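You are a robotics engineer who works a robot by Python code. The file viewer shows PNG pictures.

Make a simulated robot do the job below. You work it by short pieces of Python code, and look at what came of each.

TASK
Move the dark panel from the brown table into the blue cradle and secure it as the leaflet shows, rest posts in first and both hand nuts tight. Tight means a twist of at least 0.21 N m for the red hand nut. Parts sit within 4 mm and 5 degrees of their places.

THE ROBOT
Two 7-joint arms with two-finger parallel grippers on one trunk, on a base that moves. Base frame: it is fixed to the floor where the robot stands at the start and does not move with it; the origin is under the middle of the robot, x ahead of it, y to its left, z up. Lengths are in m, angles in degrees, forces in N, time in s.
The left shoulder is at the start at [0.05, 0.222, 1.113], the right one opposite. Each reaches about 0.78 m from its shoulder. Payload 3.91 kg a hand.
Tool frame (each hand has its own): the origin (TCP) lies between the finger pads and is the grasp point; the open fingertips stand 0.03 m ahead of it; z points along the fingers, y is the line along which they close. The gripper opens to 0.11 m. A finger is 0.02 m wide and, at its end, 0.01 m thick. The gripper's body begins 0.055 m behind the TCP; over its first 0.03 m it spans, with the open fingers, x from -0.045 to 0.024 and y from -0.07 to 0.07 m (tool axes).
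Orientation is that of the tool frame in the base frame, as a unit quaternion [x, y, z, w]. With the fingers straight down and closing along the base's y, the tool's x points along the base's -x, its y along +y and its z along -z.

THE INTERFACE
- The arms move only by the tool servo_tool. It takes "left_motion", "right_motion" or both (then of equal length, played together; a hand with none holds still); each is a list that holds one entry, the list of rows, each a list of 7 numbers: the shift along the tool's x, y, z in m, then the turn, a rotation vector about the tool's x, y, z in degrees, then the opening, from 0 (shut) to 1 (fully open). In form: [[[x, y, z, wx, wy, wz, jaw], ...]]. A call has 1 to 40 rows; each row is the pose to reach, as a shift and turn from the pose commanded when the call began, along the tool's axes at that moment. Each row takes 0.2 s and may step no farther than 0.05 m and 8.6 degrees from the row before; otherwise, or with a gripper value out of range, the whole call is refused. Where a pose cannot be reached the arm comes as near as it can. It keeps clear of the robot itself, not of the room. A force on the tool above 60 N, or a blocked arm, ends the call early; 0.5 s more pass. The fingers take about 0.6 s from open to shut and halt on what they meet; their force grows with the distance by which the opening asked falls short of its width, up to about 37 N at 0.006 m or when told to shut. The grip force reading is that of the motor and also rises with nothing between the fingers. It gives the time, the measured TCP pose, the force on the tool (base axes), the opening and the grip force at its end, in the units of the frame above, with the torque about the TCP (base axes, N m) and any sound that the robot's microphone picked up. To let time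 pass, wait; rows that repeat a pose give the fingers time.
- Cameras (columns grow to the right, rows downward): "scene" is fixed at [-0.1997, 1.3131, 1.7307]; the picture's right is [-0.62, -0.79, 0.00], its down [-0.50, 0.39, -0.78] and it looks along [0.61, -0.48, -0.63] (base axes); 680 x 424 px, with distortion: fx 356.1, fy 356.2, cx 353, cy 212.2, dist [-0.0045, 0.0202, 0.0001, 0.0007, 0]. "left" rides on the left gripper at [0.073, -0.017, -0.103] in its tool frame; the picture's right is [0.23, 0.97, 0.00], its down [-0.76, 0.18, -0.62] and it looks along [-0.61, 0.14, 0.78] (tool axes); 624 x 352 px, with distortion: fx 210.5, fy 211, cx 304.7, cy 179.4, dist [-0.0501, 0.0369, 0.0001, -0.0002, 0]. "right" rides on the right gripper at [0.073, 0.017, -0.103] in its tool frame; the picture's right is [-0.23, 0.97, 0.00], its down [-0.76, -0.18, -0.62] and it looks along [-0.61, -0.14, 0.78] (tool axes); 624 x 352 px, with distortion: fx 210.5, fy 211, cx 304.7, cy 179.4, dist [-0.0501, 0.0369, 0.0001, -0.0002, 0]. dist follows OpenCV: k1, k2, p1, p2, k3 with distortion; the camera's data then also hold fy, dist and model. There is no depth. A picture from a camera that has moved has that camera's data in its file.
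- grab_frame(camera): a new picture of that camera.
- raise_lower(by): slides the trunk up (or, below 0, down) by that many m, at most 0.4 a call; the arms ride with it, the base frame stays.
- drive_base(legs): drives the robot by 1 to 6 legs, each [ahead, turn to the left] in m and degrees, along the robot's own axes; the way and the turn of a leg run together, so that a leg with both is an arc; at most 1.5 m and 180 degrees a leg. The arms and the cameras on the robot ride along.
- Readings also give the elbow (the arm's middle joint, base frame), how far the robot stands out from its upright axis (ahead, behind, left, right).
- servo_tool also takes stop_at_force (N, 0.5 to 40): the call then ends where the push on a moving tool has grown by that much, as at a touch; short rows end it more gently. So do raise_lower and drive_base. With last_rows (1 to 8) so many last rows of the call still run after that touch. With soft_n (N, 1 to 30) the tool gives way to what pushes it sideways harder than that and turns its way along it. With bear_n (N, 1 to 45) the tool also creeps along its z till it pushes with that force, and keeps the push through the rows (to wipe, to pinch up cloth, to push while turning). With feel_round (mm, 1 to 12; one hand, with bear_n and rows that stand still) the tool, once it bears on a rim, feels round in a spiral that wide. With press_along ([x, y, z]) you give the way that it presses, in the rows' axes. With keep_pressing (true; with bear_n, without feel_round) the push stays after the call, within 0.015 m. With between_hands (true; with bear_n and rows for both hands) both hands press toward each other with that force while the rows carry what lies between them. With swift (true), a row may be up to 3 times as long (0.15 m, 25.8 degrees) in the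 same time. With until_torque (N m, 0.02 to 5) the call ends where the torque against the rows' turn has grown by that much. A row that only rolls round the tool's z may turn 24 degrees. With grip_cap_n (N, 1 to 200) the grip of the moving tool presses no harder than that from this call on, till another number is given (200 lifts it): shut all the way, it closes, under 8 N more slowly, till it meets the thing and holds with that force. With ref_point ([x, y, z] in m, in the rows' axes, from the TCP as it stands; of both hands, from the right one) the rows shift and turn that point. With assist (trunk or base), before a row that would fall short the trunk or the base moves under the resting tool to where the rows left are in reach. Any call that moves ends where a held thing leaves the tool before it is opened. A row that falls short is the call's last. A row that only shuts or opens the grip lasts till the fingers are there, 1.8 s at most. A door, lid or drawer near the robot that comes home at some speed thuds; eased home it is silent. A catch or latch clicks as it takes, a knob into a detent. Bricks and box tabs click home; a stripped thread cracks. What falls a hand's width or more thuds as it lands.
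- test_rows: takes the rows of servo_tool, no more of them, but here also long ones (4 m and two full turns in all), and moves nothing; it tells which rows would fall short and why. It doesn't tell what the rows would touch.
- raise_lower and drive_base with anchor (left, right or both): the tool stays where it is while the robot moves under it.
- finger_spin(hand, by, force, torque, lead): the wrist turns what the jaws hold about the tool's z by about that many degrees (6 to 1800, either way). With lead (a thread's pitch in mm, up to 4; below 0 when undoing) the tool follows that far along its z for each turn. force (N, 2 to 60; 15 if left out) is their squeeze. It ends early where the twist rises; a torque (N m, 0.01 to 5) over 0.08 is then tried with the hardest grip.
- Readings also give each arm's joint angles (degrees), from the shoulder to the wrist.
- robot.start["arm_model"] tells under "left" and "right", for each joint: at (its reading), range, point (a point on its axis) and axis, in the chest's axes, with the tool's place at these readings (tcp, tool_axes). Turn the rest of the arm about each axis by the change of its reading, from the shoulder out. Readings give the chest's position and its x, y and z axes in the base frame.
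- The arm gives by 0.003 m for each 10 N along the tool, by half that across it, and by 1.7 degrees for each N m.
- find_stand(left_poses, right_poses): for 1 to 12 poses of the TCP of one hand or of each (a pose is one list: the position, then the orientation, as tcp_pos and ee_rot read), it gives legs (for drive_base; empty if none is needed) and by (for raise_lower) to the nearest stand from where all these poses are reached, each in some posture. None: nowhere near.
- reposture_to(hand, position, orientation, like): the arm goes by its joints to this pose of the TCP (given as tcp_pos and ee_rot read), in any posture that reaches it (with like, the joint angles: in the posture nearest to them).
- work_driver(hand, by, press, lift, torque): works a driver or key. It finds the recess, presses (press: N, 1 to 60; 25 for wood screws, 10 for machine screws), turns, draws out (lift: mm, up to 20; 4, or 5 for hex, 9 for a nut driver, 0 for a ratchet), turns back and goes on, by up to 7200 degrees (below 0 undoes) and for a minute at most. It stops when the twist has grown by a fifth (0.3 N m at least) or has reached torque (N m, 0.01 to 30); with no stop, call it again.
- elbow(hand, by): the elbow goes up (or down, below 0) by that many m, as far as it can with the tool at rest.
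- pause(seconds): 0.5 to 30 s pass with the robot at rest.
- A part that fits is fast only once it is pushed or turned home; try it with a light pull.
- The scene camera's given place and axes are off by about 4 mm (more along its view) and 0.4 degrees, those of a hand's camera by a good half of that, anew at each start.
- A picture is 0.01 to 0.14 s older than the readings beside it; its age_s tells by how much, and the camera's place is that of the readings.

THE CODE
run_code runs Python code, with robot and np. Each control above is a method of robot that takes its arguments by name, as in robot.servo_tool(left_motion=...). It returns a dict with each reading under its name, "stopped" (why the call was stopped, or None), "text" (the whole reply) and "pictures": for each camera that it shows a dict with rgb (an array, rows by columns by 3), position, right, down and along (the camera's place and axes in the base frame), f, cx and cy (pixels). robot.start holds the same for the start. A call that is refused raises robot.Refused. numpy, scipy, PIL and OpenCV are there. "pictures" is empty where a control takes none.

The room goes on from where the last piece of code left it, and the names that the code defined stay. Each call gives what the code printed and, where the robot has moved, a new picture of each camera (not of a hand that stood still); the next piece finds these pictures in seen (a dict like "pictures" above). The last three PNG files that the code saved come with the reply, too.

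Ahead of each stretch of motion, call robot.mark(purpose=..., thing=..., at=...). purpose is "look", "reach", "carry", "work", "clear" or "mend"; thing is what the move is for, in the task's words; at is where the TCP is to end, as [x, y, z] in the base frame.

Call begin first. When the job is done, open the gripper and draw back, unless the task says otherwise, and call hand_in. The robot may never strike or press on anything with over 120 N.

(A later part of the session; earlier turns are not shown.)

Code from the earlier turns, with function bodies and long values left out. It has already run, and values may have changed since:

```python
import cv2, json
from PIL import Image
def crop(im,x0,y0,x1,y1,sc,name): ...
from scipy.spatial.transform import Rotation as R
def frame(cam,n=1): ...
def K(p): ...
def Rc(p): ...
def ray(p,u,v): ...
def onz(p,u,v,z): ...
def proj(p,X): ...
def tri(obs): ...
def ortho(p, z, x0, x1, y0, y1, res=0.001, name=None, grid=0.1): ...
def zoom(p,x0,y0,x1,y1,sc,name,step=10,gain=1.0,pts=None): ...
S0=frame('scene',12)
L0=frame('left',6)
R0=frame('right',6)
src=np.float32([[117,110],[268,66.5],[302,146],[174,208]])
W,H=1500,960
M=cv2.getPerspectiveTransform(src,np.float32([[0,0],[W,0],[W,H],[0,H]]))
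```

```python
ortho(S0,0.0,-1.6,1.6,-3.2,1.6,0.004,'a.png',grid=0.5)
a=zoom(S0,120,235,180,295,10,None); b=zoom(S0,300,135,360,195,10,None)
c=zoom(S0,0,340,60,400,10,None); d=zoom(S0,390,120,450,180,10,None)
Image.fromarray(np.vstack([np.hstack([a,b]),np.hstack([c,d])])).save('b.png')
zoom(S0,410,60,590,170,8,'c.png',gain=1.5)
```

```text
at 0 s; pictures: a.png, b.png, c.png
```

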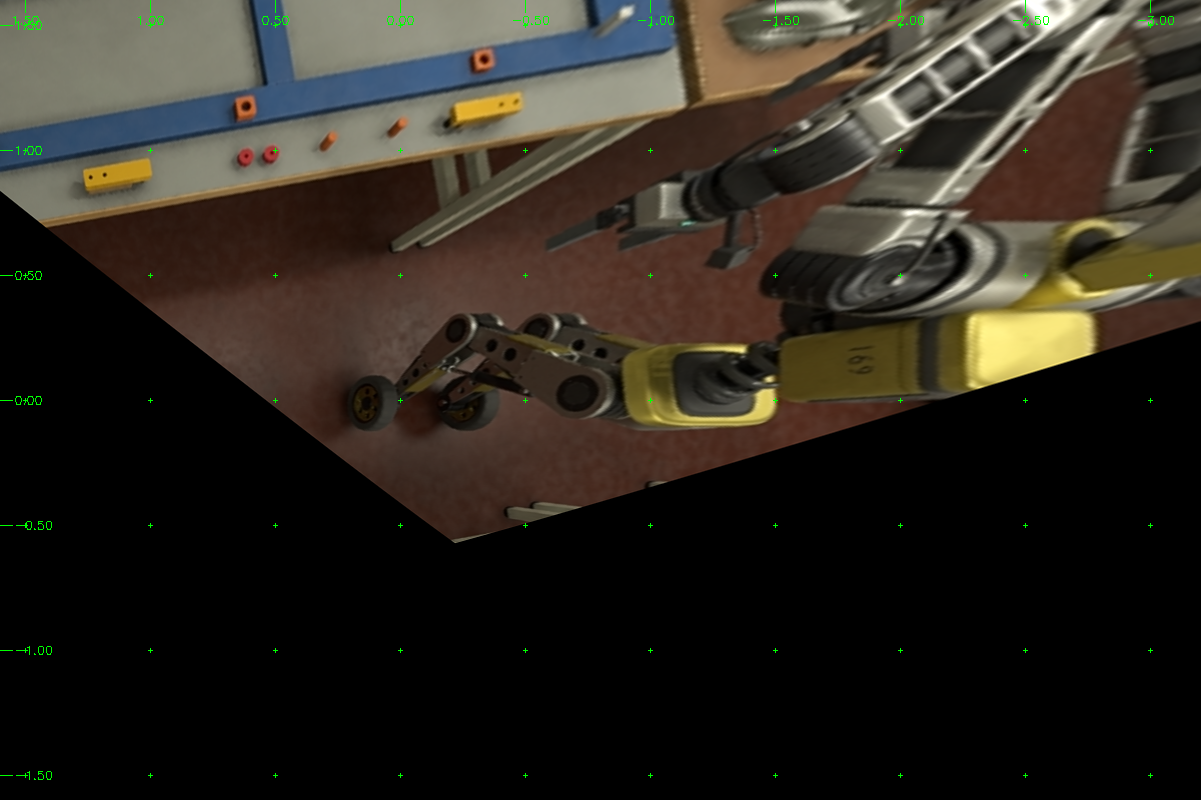

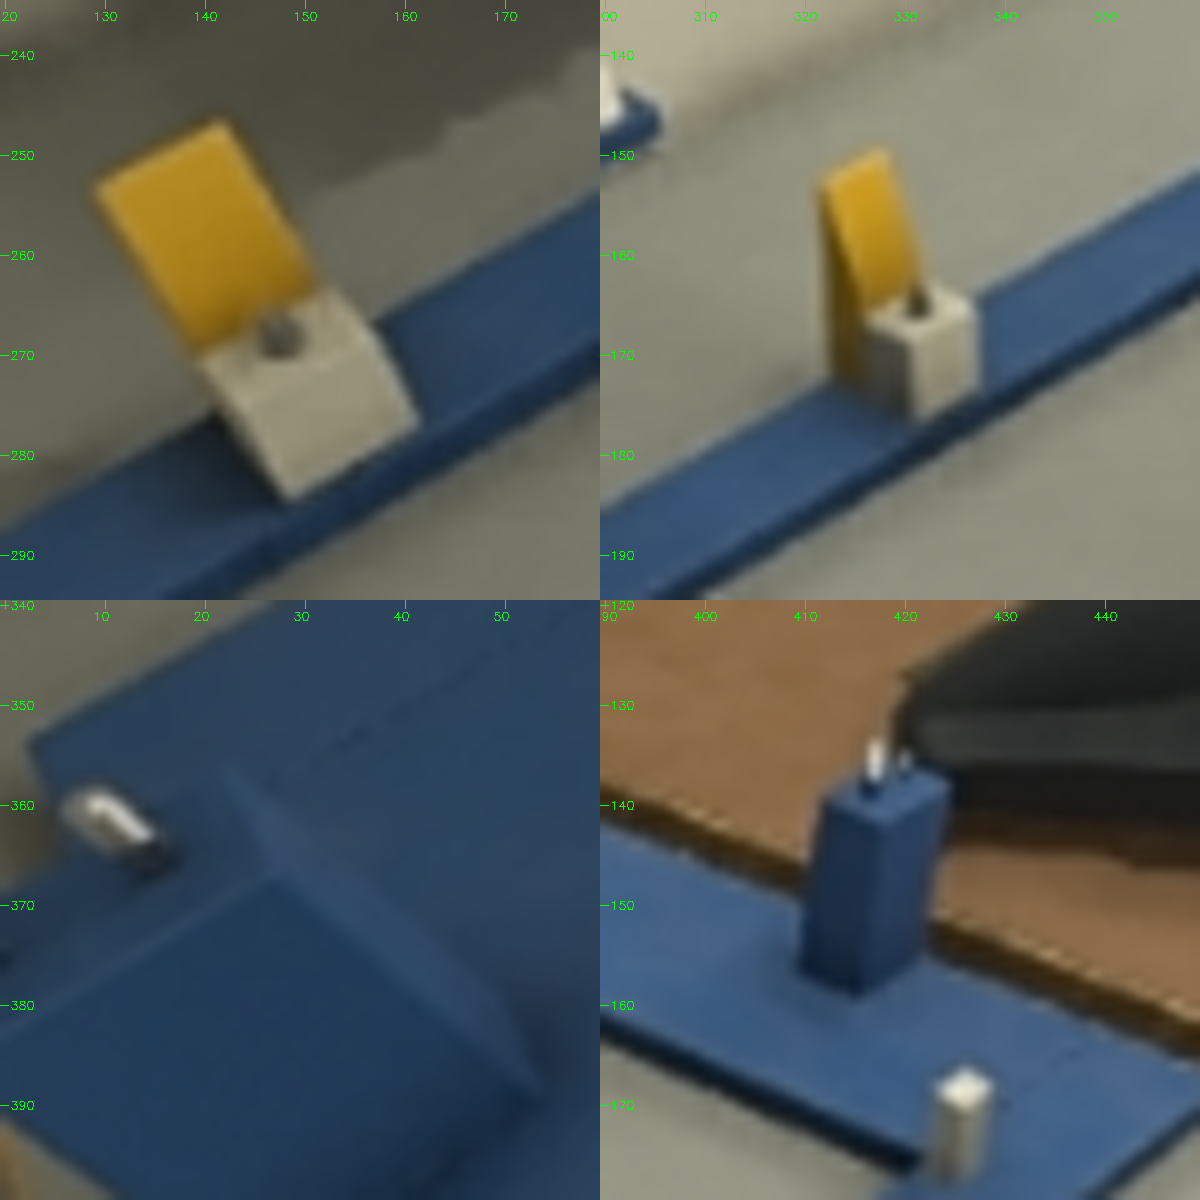

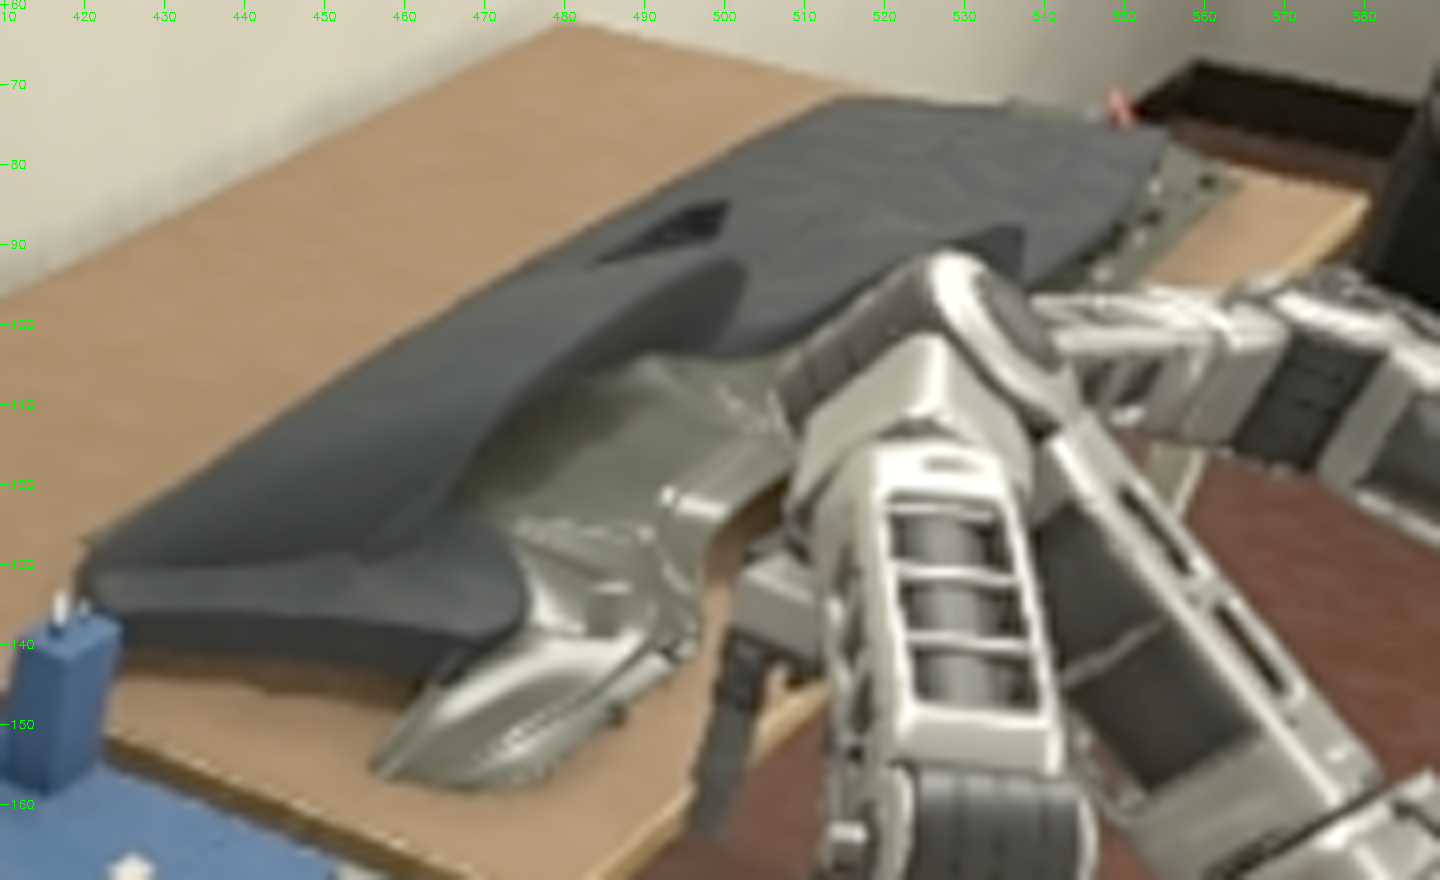

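```python
zoom(S0,540,0,680,424,3,'a.png',50,gain=1.6)
e1=onz(S0,477,177.7,0.78); e2=onz(S0,204,422,0.78)
print(e1,e2,np.degrees(np.arctan2(e1[0]-e2[0],e2[1]-e1[1])))
e1=onz(S0,380,139,0.79); e2=onz(S0,3,353,0.79)
print(e1,e2,np.degrees(np.arctan2(e1[0]-e2[0],e2[1]-e1[1])))
TH=10.2
RB=R.from_euler('z',TH,degrees=True)
def W(b): return RB.apply(np.array(b,float))
def B(w): return RB.inv().apply(np.array(w,float))
for n,(u,v,z) in dict(p1top=(359.7,259.5,0.81),p1bot=(359.5,265,0.78),p2top=(385.4,236.6,.81),p2bot=(384.7,242.5,.78),s1=(305.5,272.8,0.805),s2=(394.4,202,0.805),n1=(323.3,292.7,.80),n2=(335.8,283.2,.80),edge=(477,177.7,.78),edge2=(204,422,.78),
   leg1=(666,372,0),leg2=(665,356,0),leg3=(678,298,0),wall=(560,78,0)).items():
    print(n,B(onz(S0,u,v,z)))
import inspect
print([m for m in dir(robot) if not m.startswith('_')])
```

```text
[ 0.5562 -0.0357  0.78  ] [0.3036 1.3823 0.78  ] 10.102344518325165
[1.1236 0.0824 0.79  ] [0.8221 1.7499 0.79  ] 10.24684433924941
p1top [0.594  0.6652 0.81  ]
p1bot [0.5952 0.6644 0.78  ]
p2top [0.5984 0.5118 0.81  ]
p2bot [0.5986 0.5131 0.78  ]
s1 [0.6945 0.831  0.805 ]
s2 [0.7045 0.311  0.805 ]
n1 [0.5924 0.8472 0.8   ]
n2 [0.5893 0.792  0.8   ]
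edge [ 0.5411 -0.1336  0.78  ]
edge2 [0.5435 1.3067 0.78  ]
leg1 [-0.5267 -0.3516  0.    ]
leg2 [-0.5109 -0.4481  0.    ]
leg3 [-0.51   -0.9312  0.    ]
wall [ 1.2565 -4.4664  0.    ]
['Refused', 'start']
at 0 s; pictures: a.png
```

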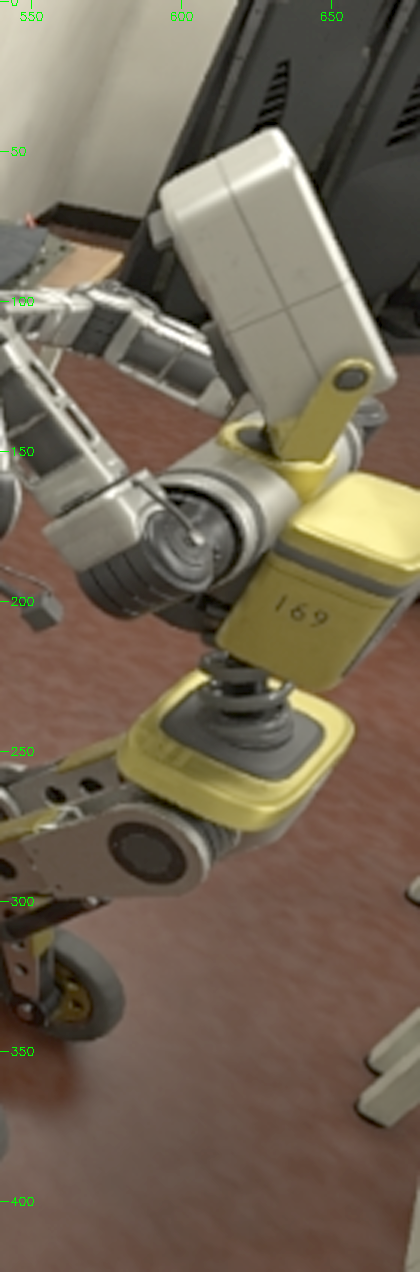

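```python
from scipy.spatial.transform import Slerp, RotationSpline
from scipy.interpolate import PchipInterpolator
ST={k:v for k,v in robot.start.items() if k!='pictures'}
def upd(r,quiet=False):
    for k,v in r.items():
        if k!='pictures': ST[k]=v
    if not quiet: show(r)
    return r
def pose(h): return B(ST[h+'_tcp_pos']), RB.inv()*R.from_quat(ST[h+'_ee_rot'])
def basep():
    c=B(ST['chest position']); ax=B(ST['chest axes'][0]); return np.array([c[0],c[1],np.degrees(np.arctan2(ax[1],ax[0]))])
def show(r):
    print('t',r.get('clock'),'stopped:',r.get('stopped'),'base',basep(),'chestz',ST['chest position'][2],'out',ST['stands out'])
    for h in('left','right'):
        p,q=pose(h)
        print(' ',h,p,'z',q.apply([0,0,1]).round(3),'y',q.apply([0,1,0]).round(3),'F',B(ST[h+'_contact_force']).round(1),'T',B(ST[h+'_wrist_torque']).round(2),'w',ST[h+'_gripper_width'],'g',ST[h+'_grip_force'])
        print('      q',ST[h+'_joint angles'],'elb',B(ST[h+'_elbow']).round(3))
    known=set(robot.start.keys())
    for k,v in r.items():
        if k not in known: print('  *',k,v)
DOWN=R.from_quat([0,1,0,0])
def ori(yaw=0,pitch=0,roll=0):
    # pitch>0: fingers lean forward (+x); roll about tool z
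    return R.from_euler('z',yaw,degrees=True)*R.from_euler('y',-pitch,degrees=True)*DOWN*R.from_euler('z',roll,degrees=True)
JAW={'left':1.0,'right':1.0}
def path(h,wps):
    p0,q0=pose(h); P=[p0];Q=[q0];J=[JAW[h]]
    for w in wps:
        P.append(np.array(w[0],float) if w[0] is not None else P[-1]); Q.append(w[1] if len(w)>1 and w[1] is not None else Q[-1]); J.append(w[2] if len(w)>2 and w[2] is not None else J[-1])
    return np.array(P),R.concatenate(Q),np.array(J)
def mkrows(left=None,right=None,v=0.035,w=6.5,n=None,hold=0):
    ps={h:path(h,x) for h,x in(('left',left),('right',right)) if x is not None}
    segs={}
    for h,(P,Q,J) in ps.items():
        segs[h]=np.maximum.reduce([np.linalg.norm(np.diff(P,axis=0),axis=1)/v,np.degrees((Q[:-1].inv()*Q[1:]).magnitude())/w,np.abs(np.diff(J))/0.4,np.full(len(P)-1,1e-3)])
    if len(ps)==2 and len(segs['left'])==len(segs['right']):
        m=np.maximum(segs['left'],segs['right']); segs={h:m for h in ps}
    N=n or int(min(40-hold,max(1,np.ceil(max(s.sum() for s in segs.values())*1.15))))
    u=np.arange(1,N+1)/N
    if N>=4:
        vv=np.minimum(1,np.minimum(np.arange(1,N+1),np.arange(N,0,-1))/2.0); u=np.cumsum(vv)/vv.sum()
    out={}
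    for h,(P,Q,J) in ps.items():
        t=np.r_[0,np.cumsum(segs[h])]; t/=t[-1]; uu=np.clip(u,0,1)
        pp=PchipInterpolator(t,P)(uu); qq=Slerp(t,Q)(uu); jj=np.interp(uu,t,J)
        rows=np.c_[Q[0].inv().apply(pp-P[0]),(Q[0].inv()*qq).as_rotvec(degrees=True),np.clip(jj,0,1)].tolist()
        out[h+'_motion']=[rows+[rows[-1]]*hold]
    return out
def move(left=None,right=None,v=0.035,w=6.5,n=None,hold=0,quiet=False,**kw):
    m=mkrows(left,right,v,w,n,hold)
    r=robot.servo_tool(**m,**kw)
    for h in('left','right'):
        if h+'_motion' in m: JAW[h]=m[h+'_motion'][0][-1][6]
    return upd(r,quiet)
def test(left=None,right=None,**kw):
    r=robot.test_rows(**mkrows(left,right,**kw)); print(r['text']); return r
def mark(purpose,thing,b): robot.mark(purpose=purpose,thing=thing,at=[float(x) for x in W(b)])
def wp(p,q): return [float(x) for x in np.r_[W(p),(RB*q).as_quat()]]
def toB(p):
    q=dict(p)
    for k in('position','right','down','along'): q[k]=B(p[k])
    return q
def fB(cam,n=4): return toB(frame(cam,n))
SB0,LB0,RB0=toB(S0),toB(L0),toB(R0)
def rob(p,yaw=None):
    b=basep(); return R.from_euler('z',b[2],degrees=True).apply(p)+[b[0],b[1],0]
show(ST)
hd=basep()[2]
test(left=[(rob([0.39,0.15,0.98]),ori(hd),0.5)],right=[(rob([0.39,-0.17,0.98]),ori(hd),0.5)])
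print(robot.find_stand(left_poses=[wp([0.595,0.665,0.82],ori()),wp([0.695,0.831,0.84],ori())],right_poses=[wp([0.598,0.512,0.82],ori()),wp([0.70,0.311,0.84],ori())])['text'])
```

```text
t 0.0 stopped: None base [  0.0004   0.0002 -10.2   ] chestz 1.1131 out [0.447, 0.293, 0.535, 0.302]
  left [0.2114 0.4355 1.0473] z [ 0.     0.002 -1.   ] y [0.179 0.984 0.002] F [ 0.3  0.1 -0.7] T [-0.03 -0.04  0.03] w 0.1101 g 0.1
      q [122.1, -1.4, 75.8, 129.8, 56.2, 80.1, 50.4] elb [0.338 0.175 1.275]
  right [ 0.4023 -0.0397  1.0054] z [-0.002  0.    -1.   ] y [ 0.177  0.984 -0.   ] F [ 0.4 -0.5  0.1] T [-0.02 -0.02 -0.03] w 0.11 g 0.2
      q [95.5, 8.4, -81.0, 90.1, -84.5, 99.8, -97.4] elb [ 0.298 -0.303  1.143]
left hand would fall short: row 6, 7, 8, 9, 10, 11, 12, 13, 14 (row 6: joint 2, 6 at its end (1 is at the shoulder); short by 0.029 m and 0.0 degrees; another posture of the arm reaches the last pose; with assist the robot looks for a place from which the rows are in reach)
legs: [[0.0, 63.4], [0.5031, 0.0], [0.0, -63.4]]
by: 0.0
at 0 s; pictures: scene
```

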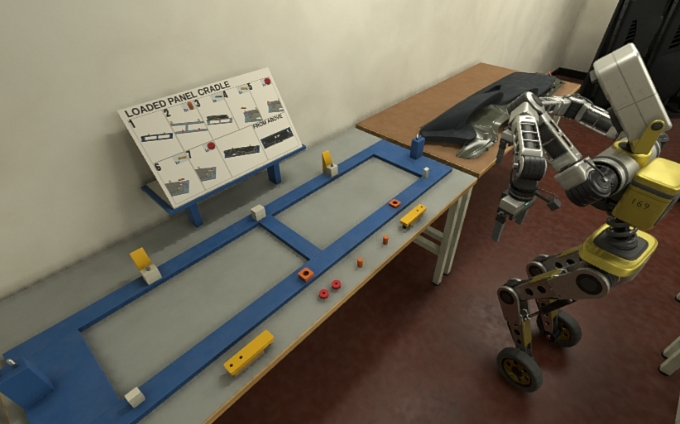

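```python
from scipy.optimize import least_squares
AM=robot.start['arm_model']
def fk(h,q,pts=False):
    m=AM[h]; Rm=np.eye(3); t=np.zeros(3); P=[]
    for i in range(7):
        a=np.array(m['axis'][i]); a=a/np.linalg.norm(a); p=np.array(m['point'][i])
        P.append(Rm@p+t)
        Ri=R.from_rotvec(a*np.radians(q[i]-m['at'][i])).as_matrix()
        t=Rm@(p-Ri@p)+t; Rm=Rm@Ri
    T=np.array(m['tool_axes']).T
    if pts: return np.array(P+[Rm@np.array(m['tcp'])+t])
    return Rm@np.array(m['tcp'])+t, R.from_matrix(Rm@T)
def ik(h,p,q,q0=None,wc=0.002):
    rg=np.array(AM[h]['range']); mid=rg.mean(1); half=(rg[:,1]-rg[:,0])/2
    if q0 is None: q0=mid
    def f(x):
        pp,qq=fk(h,x); return np.r_[(pp-p)*10,(qq*q.inv()).as_rotvec()*2,wc*10*((x-mid)/half)**3]
    s=least_squares(f,np.clip(q0,rg[:,0]+1,rg[:,1]-1),bounds=(rg[:,0],rg[:,1]))
    pp,qq=fk(h,s.x); return s.x,np.linalg.norm(pp-p),np.degrees((qq*q.inv()).magnitude())
rng=np.random.default_rng(0)
for h,pp in(('left',[0.39,0.15,0.98-1.113]),('left',[0.42,0.08,0.82-1.113]),('right',[0.39,-0.17,0.98-1.113])):
    rg=np.array(AM[h]['range'])
    for i in range(6):
        x,e,a=ik(h,np.array(pp),ori(),rng.uniform(rg[:,0],rg[:,1])); print(h,x.round(0),round(e,4),round(a,1),fk(h,x,True)[3].round(3))
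```

```text
left [ 132.   31. -147.   94.  -24.   63.  172.] 0.0469 38.5 [0.255 0.365 0.163]
left [ 138.  -23.  147.  103. -125.  -74.  -47.] 0.0744 18.9 [0.248 0.116 0.196]
left [ 138.  -23.  147.  103. -125.  -74.  -47.] 0.0744 18.9 [0.248 0.116 0.196]
left [-27. 147.  10. 119. -12.  35. 172.] 0.0433 29.1 [0.182 0.381 0.215]
left [  14.   -3.    3.  132. -164.  115.  172.] 0.0844 38.5 [ 0.142  0.208 -0.283]
left [ -52.  143.   56.  114.  -66.   71. -116.] 0.0 0.0 [0.252 0.389 0.143]
left [  84.   27. -102.   99.  -98.   76. -107.] 0.0 0.0 [ 0.321  0.342 -0.032]
left [  84.   27. -102.   99.  -98.   76. -107.] 0.0 0.0 [ 0.321  0.342 -0.032]
left [ 80.  28. -98.  99.  80. -80.  73.] 0.0 0.0 [ 0.318  0.344 -0.048]
left [ 80.  28. -98.  99.  80. -80.  73.] 0.0 0.0 [ 0.318  0.344 -0.048]
left [ 80.  28. -98.  99.  80. -80.  73.] 0.0 0.0 [ 0.318  0.344 -0.048]
left [ 170.  147.  137.  137.  164.   77. -126.] 0.1229 43.5 [ 0.02   0.373 -0.256]
right [-26. 147.   8. 118. -13.  37. 172.] 0.0403 27.1 [ 0.178 -0.382  0.217]
right [ 108.   47. -100.  115.  102.  -88.   67.] 0.0 0.0 [ 0.258 -0.427  0.062]
right [140. -23. 147. 106.  54.  71. 132.] 0.0634 16.3 [ 0.243 -0.116  0.201]
right [ 122.  -23.  147.   64.   36.   93. -172.] 0.0992 33.8 [ 0.295 -0.116  0.132]
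right [ 108.   47. -100.  115.  102.  -88.   67.] 0.0 0.0 [ 0.258 -0.427  0.062]
right [ 108.   47. -100.  115.  102.  -88.   67.] 0.0 0.0 [ 0.258 -0.427  0.062]
at 0 s; pictures: none, as the robot has not moved
```

```python
hd=basep()[2]
mark('reach','rest posts',rob([0.41,-0.15,0.98]))
move(right=[(rob([0.41,-0.15,0.98]),ori(hd),0.5)])
x,e,a=ik('left',np.array([0.41,0.13,0.98-ST['chest position'][2]]),ori(),[100,40,-100,110,-80,85,-110]);print(x,e,a)
t=wp(rob([0.41,0.13,0.98]),ori(hd))
mark('reach','rest posts',rob([0.41,0.13,0.98]))
try:
    upd(robot.reposture_to(hand='left',position=t[:3],orientation=t[3:],like=[float(v) for v in x]))
except robot.Refused as ex: print('refused',ex)
```

```text
t 1.9 stopped: None base [  0.0004   0.0002 -10.2   ] chestz 1.1131 out [0.452, 0.293, 0.535, 0.471]
  left [0.2113 0.4355 1.0473] z [ 0.     0.002 -1.   ] y [0.177 0.984 0.002] F [ 0.5 -0.3  0. ] T [ 0.02  0.02 -0.03] w 0.1101 g 0.1
      q [122.1, -1.4, 75.8, 129.8, 56.2, 80.1, 50.4] elb [0.338 0.175 1.275]
  right [ 0.3752 -0.2198  0.979 ] z [ 0.007  0.005 -1.   ] y [0.177 0.984 0.006] F [0.4 0.2 0. ] T [0.04 0.   0.  ] w 0.0552 g 0.0
      q [90.3, 42.2, -79.4, 110.3, -86.2, 99.6, -111.6] elb [ 0.205 -0.452  1.116]
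  * right joints allow a turn about the tool's z of [280.0, -60.0]
[ 108.5592   37.9315 -101.6734  108.1768  -76.1765   85.4993 -111.7877] 2.7369056775433726e-06 0.0016317123268620333
t 10.0 stopped: None base [  0.0005  -0.0005 -10.2   ] chestz 1.1136 out [0.456, 0.293, 0.453, 0.47]
  left [0.4277 0.0558 0.9796] z [ 0.002 -0.    -1.   ] y [ 0.175  0.985 -0.   ] F [-0.2 -0.1  0. ] T [-0.05 -0.02 -0.03] w 0.1101 g 0.1
      q [106.3, 38.3, -99.0, 108.2, -77.7, 87.2, -111.4] elb [0.354 0.336 1.178]
  right [ 0.375  -0.2197  0.9785] z [ 0.007  0.003 -1.   ] y [0.179 0.984 0.004] F [-0.  -0.2 -0.4] T [0.02 0.03 0.01] w 0.0552 g 0.1
      q [90.2, 42.1, -79.6, 110.3, -86.3, 99.6, -111.5] elb [ 0.205 -0.452  1.116]
at 10 s; pictures: scene, right, left
```

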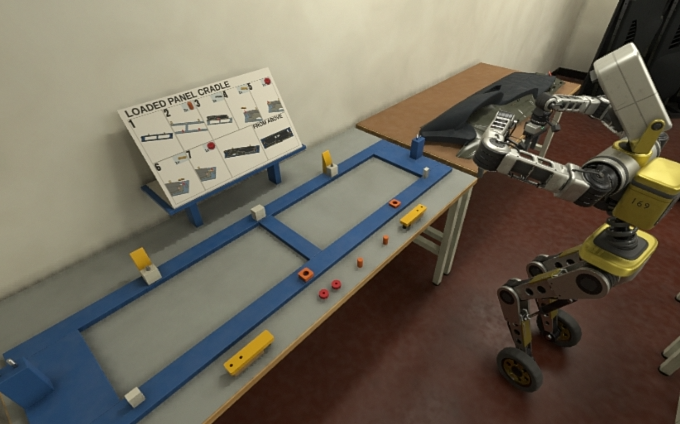

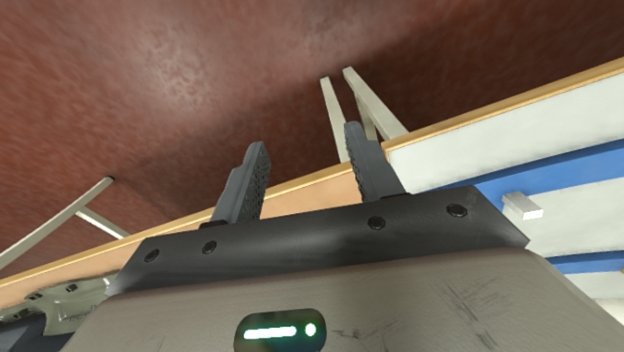

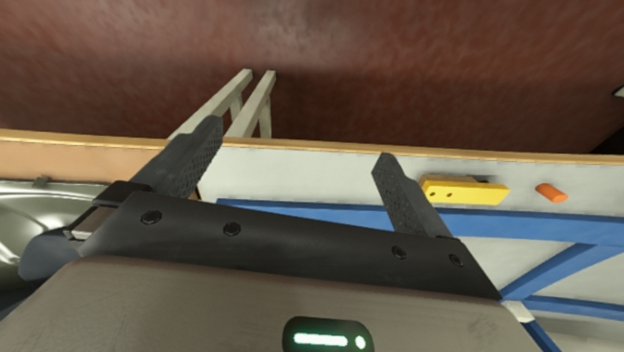

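```python
PIC={}
def snap(name,cams=('left','right','scene'),n=4):
    for c in cams:
        p=fB(c,n)
        if c!='scene': p['tcp']=pose(c); p['w']=ST[c+'_gripper_width']
        p['cam']=c; p['base']=basep(); PIC[name+c[0].upper()]=p
snap('a')
def wrap(a): return (a+180)%360-180
def drive(legs,quiet=False,**kw):
    r=upd(robot.drive_base(legs=[[float(a),float(b)] for a,b in legs],**kw),quiet)
    if quiet: print('drive',r['stopped'],basep(),ST['robot x, y, heading'])
    return r
b=basep(); tg=np.array([0.17,0.575]); d=tg-b[:2]; ang=np.degrees(np.arctan2(d[1],d[0]))
mark('reach','rest posts',[0.58,0.70,0.98])
r=drive([[0,wrap(ang-b[2])]],True); snap('b')
if not r['stopped']:
    r=drive([[np.linalg.norm(tg-basep()[:2]),0]],True); snap('c')
if not r['stopped']:
    r=drive([[0,-basep()[2]]]); snap('d')
Image.fromarray(np.vstack([np.hstack([PIC[k+'L']['rgb'][::-1,::-1],PIC[k+'R']['rgb'][::-1,::-1]]) for k in 'bc'])).save('a.png')
zoom(PIC['cS'],410,60,590,170,8,'b.png',gain=1.5)
```

```text
drive None [ 0.0007 -0.0005 73.1327] [0.0001, -0.0026, 83.4]
drive None [ 0.1791  0.582  72.2841] [0.075, 0.6054, 82.6]
t 21.1 stopped: None base [ 0.1791  0.5823 -0.3769] chestz 1.1133 out [0.456, 0.293, 0.453, 0.471]
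  left [0.5925 0.7094 0.9799] z [ 0.002 -0.    -1.   ] y [ 0.006  1.    -0.   ] F [-0.  -0.7  0.3] T [ 0.01  0.04 -0.03] w 0.1101 g 0.1
      q [106.1, 38.2, -98.9, 108.1, -77.7, 87.2, -111.3] elb [0.475 0.971 1.18 ]
  right [0.5875 0.4274 0.9785] z [ 0.004  0.002 -1.   ] y [0.008 1.    0.002] F [-0.1  0.4  1.1] T [ 0.01 -0.01  0.  ] w 0.0552 g 0.0
      q [90.2, 42.3, -79.5, 110.4, -86.3, 99.6, -111.6] elb [0.46  0.174 1.117]
at 21 s; pictures: scene, right, left, a.png, b.png
```

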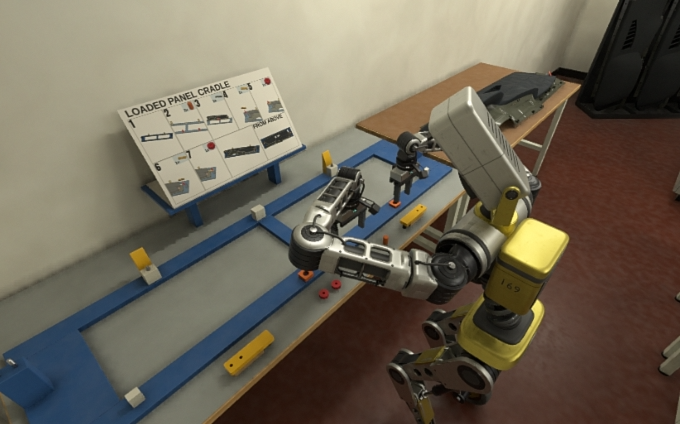

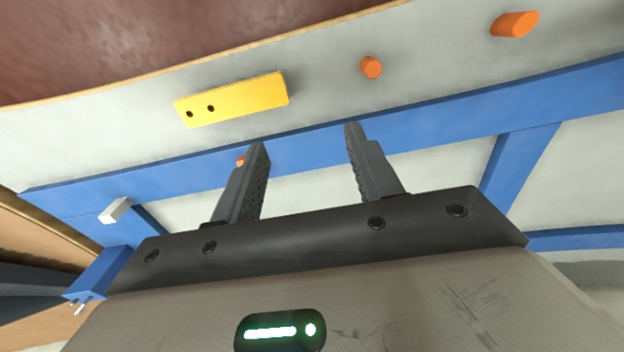

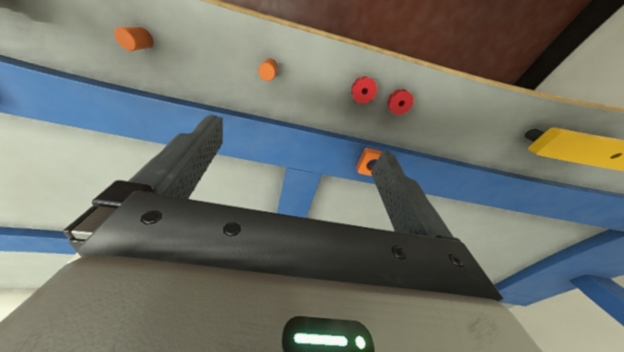

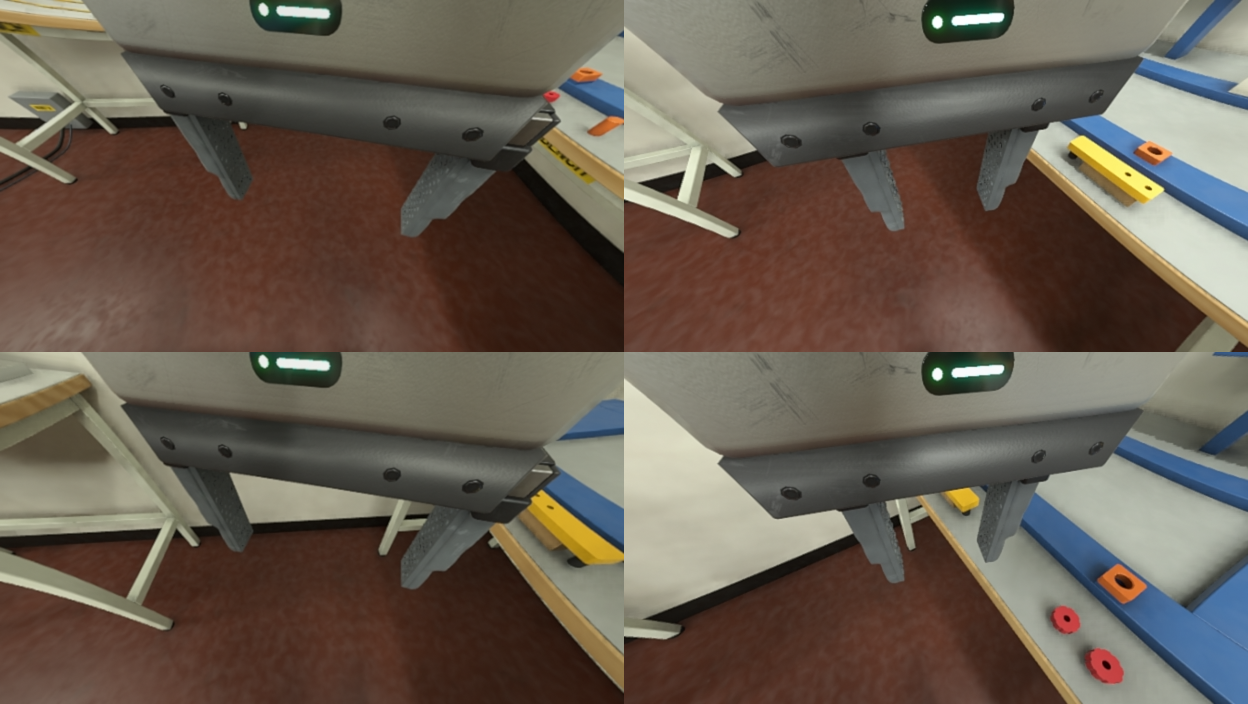

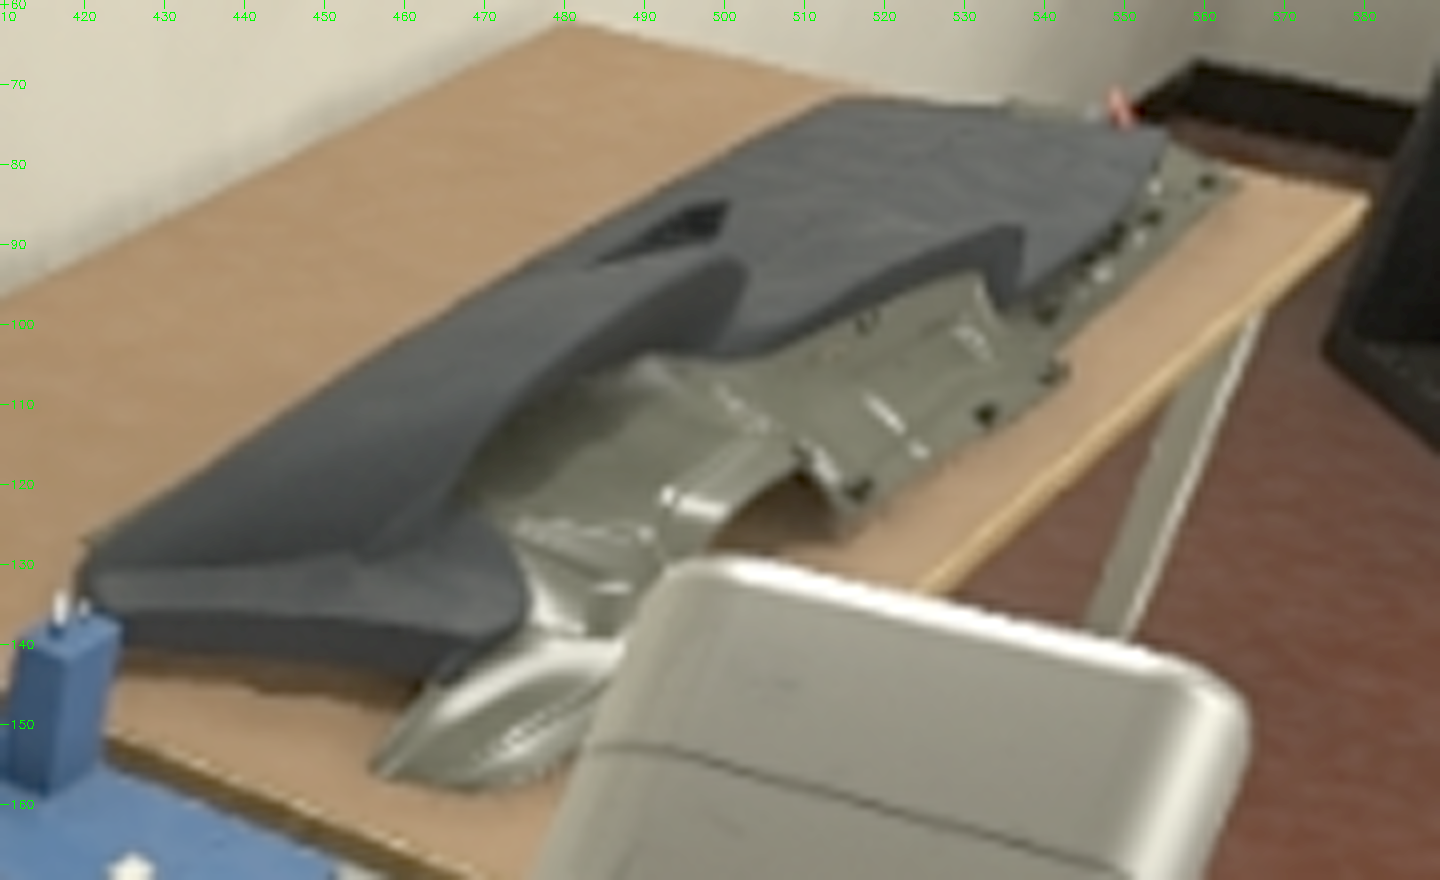

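```python
for nm,p,h in(('0L',LB0,'left'),('0R',RB0,'right')):
    p['cam']=h; p['tcp']=(B(robot.start[h+'_tcp_pos']),RB.inv()*R.from_quat(robot.start[h+'_ee_rot'])); p['w']=0.11; PIC[nm]=p
SB0['cam']='scene'; PIC['0S']=SB0
PT=dict(p1=[0.594,0.665,0.81],p2=[0.598,0.512,0.81],s1=[0.6945,0.831,0.805],s2=[0.70,0.315,0.805],n1=[0.592,0.847,0.80],n2=[0.589,0.792,0.80],
        bR1=B([0.5257,0.3835,0.82]),bR2=B([0.5203,0.4137,0.82]),bL1=B([0.3733,1.2744,0.8188]),bL2=B([0.3789,1.2447,0.8184]))
print(tri([(PIC['dL'],267,71),(PIC['dR'],526,24)]),tri([(PIC['dL'],125,39),(PIC['dR'],373,69)]))
def patch(p,X,half=0.03,res=0.0004):
    return ortho(p,X[2],X[0]-half,X[0]+half-1e-9,X[1]-half,X[1]+half-1e-9,res,grid=0)
def sheet(pts,pics,name,half=0.03,res=0.0004,cor=lambda p:p):
    rows=[]
    for k in pts:
        row=[]
        for n in pics:
            im=patch(cor(PIC[n]),PT[k],half,res).copy(); c=im.shape[0]//2
            cv2.drawMarker(im,(c,c),(0,255,0),cv2.MARKER_CROSS,9,1); cv2.putText(im,k+' '+n,(2,12),0,0.4,(0,255,0),1); row.append(im)
        rows.append(np.hstack(row))
    Image.fromarray(np.vstack(rows)).save(name)
sheet(list(PT),['0S','0L','0R','aL','bL','bR','cR','dL','dR'],'a.png')
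```

```text
(array([0.5798, 0.6611, 0.8172]), [array([ 0.14, -0.98]), array([-0.39,  1.32])]) (array([0.5829, 0.5114, 0.8173]), [array([-0.17, -1.34]), array([0.07, 1.11])])
at 21 s; pictures: a.png
```

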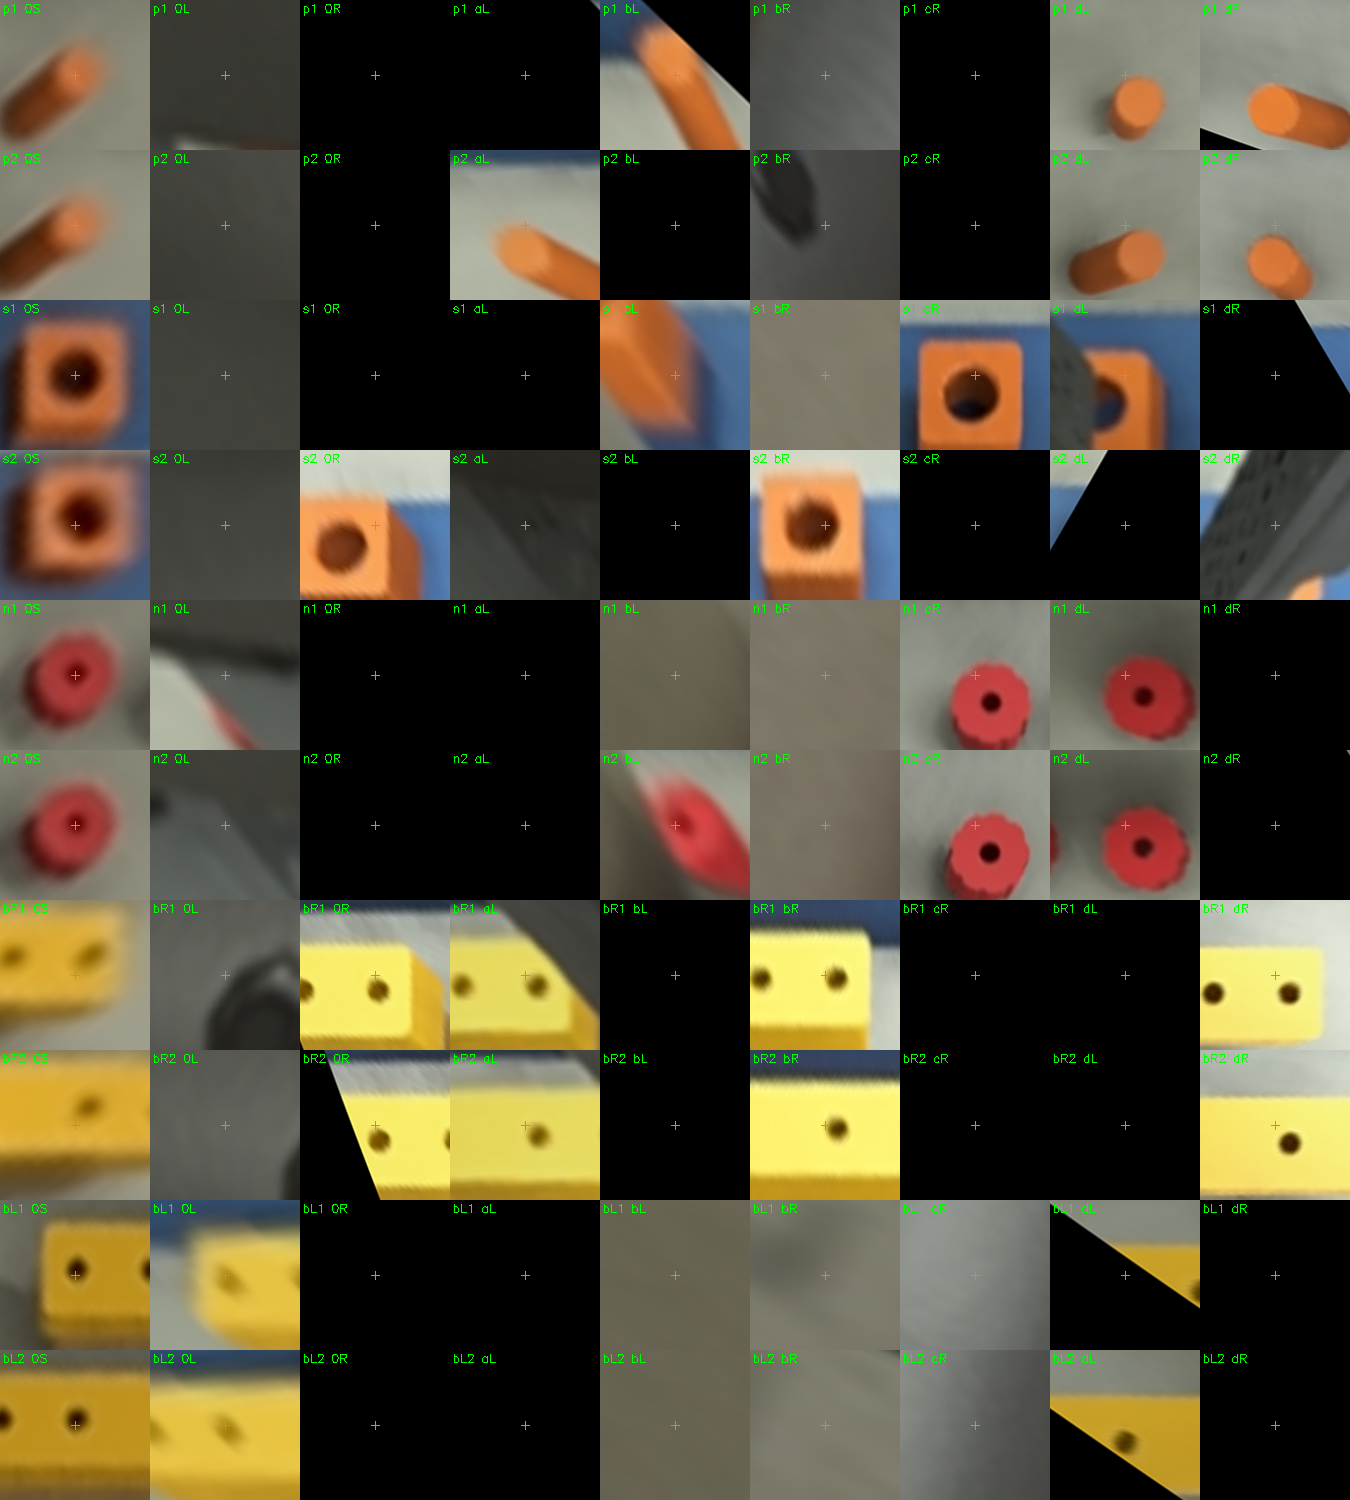

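```python
OBS={}
def fromsheet(pts,pics,clicks,half=0.03,res=0.0004,cor=lambda p:p):
    n=int(round(2*half/res))
    for x,y in clicks:
        k=pts[int(y//n)]; nm=pics[int(x//n)]; X=np.array(PT[k],float)+[half-(y%n)*res,half-(x%n)*res,0]
        OBS[(k,nm)]=proj(cor(PIC[nm]),X)[0]
fromsheet(list(PT),['0S','0L','0R','aL','bL','bR','cR','dL','dR'],[(77,74),(667,55),(1139,101),(1274,109.5),(77,224),(522,250),(1141,255),(1273,261),
 (75,374.5),(971,393.5),(85,519),(342.5,547),(811.5,523),(76.5,673),(990.5,702),(1143.5,696),(76,823),(681,823),(989.5,852.5),(1143,847),
 (92,956),(378,990),(537.5,985.5),(836,978.5),(1289,993),(89,1107),(378.5,1140.5),(538,1135.5),(836.5,1128.5),(1289,1143),(77,1269.5),(229,1279),(77.5,1419),(229,1430),(1125,1442)])
CAL={c:np.zeros(6) for c in('left','right','scene')}
PCOR={}
def cor(p,cal=None,pc=None):
    c=(cal or CAL)[p['cam']]; M=Rc(p); M=R.from_matrix(M.T).as_matrix() # columns right,down,along
    q=dict(p); q['position']=np.array(p['position'])+M@c[:3]; M2=M@R.from_rotvec(c[3:]).as_matrix()
    if pc is not None:
        q['position']=q['position']+pc[:3]; M2=R.from_rotvec(pc[3:]).as_matrix()@M2
    q['right'],q['down'],q['along']=M2.T; return q
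def C(n): return cor(PIC[n])
FOBS=[]
def bundle(verbose=True,sp=0.0005,sr=0.08):
    ks=sorted({k for k,n in OBS}); ks=[k for k in ks if sum(1 for a,n in OBS if a==k)>=2]
    ns=sorted({n for k,n in OBS if PIC[n]['cam']!='scene'}); cams=['left','right','scene']
    x0=np.r_[np.concatenate([CAL[c] for c in cams]),np.concatenate([PT[k] for k in ks]),np.zeros(6*len(ns)),0.01,0.0,0.03]
    byp={}
    for (k,n),uv in OBS.items():
        if k in ks: byp.setdefault(n,[]).append((ks.index(k),uv))
    def f(x,rep=False):
        cal={c:x[6*i:6*i+6] for i,c in enumerate(cams)}; P=x[18:18+3*len(ks)].reshape(-1,3); pc=x[18+3*len(ks):-3].reshape(-1,6); res=[]
        for n,l in byp.items():
            p=cor(PIC[n],cal,pc[ns.index(n)] if n in ns else None); e=proj(p,P[[i for i,_ in l]])-np.array([uv for _,uv in l]); res.append(e.ravel()/0.3)
            if rep:
                for (i,_),ee in zip(l,e):
                    if np.abs(ee).max()>0.7: print('  big',ks[i],n,ee.round(2))
        for n,sx,sy,uv in FOBS:
            p=cor(PIC[n],cal); t,q=p['tcp']; e=proj(p,t+q.apply([sx*x[-3],sy*(p['w']/2+x[-2]),x[-1]]))[0]-uv; res.append(e/0.7)
            if rep: print('  fing',n,sx,sy,e.round(2))
        res.append((x[-3:]-[0.01,0,0.03])/[0.003,0.001,0.001])
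        for c in cams: res.append(cal[c]/(np.r_[.004,.004,.006,[np.radians(.4)]*3]*(1 if c=='scene' else 0.5)))
        res.append((pc/np.r_[[sp]*3,[np.radians(sr)]*3]).ravel())
        return np.concatenate(res)
    s=least_squares(f,x0,loss='soft_l1',f_scale=2,x_scale=0.001); x=s.x
    for i,c in enumerate(cams): CAL[c]=x[6*i:6*i+6]
    sd=np.sqrt(np.diag(np.linalg.inv(s.jac.T@s.jac)))
    for i,k in enumerate(ks): PT[k]=x[18+3*i:21+3*i]
    if verbose:
        f(x,True); print('cost',s.cost,'finger',x[-3:])
        for i,c in enumerate(cams): print(c,(CAL[c][:3]*1000).round(1),np.degrees(CAL[c][3:]).round(2),'sd',(sd[6*i:6*i+3]*1000).round(1))
        for i,k in enumerate(ks): print(k,PT[k],(sd[18+3*i:21+3*i]*1000).round(1))
bundle()
a=zoom(PIC['0L'],190,105,240,160,10,None,gain=1.5); b=zoom(PIC['0L'],360,140,410,195,10,None,gain=1.5)
c=zoom(PIC['0R'],200,140,250,195,10,None,gain=1.5); d=zoom(PIC['0R'],375,100,425,155,10,None,gain=1.5)
Image.fromarray(np.vstack([np.hstack([a,b]),np.hstack([c,d])])).save('b.png')
for n in('0L','0R'):
    p=C(n);t,q=p['tcp']
    print(n,[proj(p,t+q.apply([sx*0.01,sy*0.055,0.03]))[0].round(1) for sx in(1,-1) for sy in(1,-1)])
```

```text
cost 5.93162836880874 finger [0.01 0.   0.03]
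left [ 1.3 -0.1  0.5] [ 0.05  0.29 -0.02] sd [1.1 1.3 1.7]
right [-0.5  1.2  0.8] [0.01 0.03 0.15] sd [1.1 1.4 1.6]
scene [ 3.  -0.2  3.9] [-0.18  0.34 -0.09] sd [3.8 3.5 3.8]
bL1 [0.5828 1.1817 0.8243] [1.7 1.9 2.6]
bL2 [0.5829 1.1517 0.824 ] [1.5 1.8 2.5]
bR1 [0.5787 0.2802 0.823 ] [0.8 1.  1.9]
bR2 [0.5788 0.3105 0.8231] [0.8 1.  1.9]
n1 [0.5821 0.8419 0.8001] [1.1 1.  2.2]
n2 [0.579  0.7872 0.7997] [1.  0.9 2.1]
p1 [0.5817 0.6623 0.8141] [0.9 0.9 2. ]
p2 [0.5845 0.5115 0.814 ] [0.8 0.9 2. ]
s1 [0.6721 0.835  0.8208] [2.5 1.2 3.2]
s2 [0.6839 0.3188 0.8135] [1.2 1.2 2. ]
0L [array([380.2, 149.1]), array([225.2, 115.3]), array([368.9, 170.7]), array([225. , 141.9])]
0R [array([384.8, 112.4]), array([228.5, 146.9]), array([384.9, 139.3]), array([240. , 168.8])]
at 21 s; pictures: b.png
```

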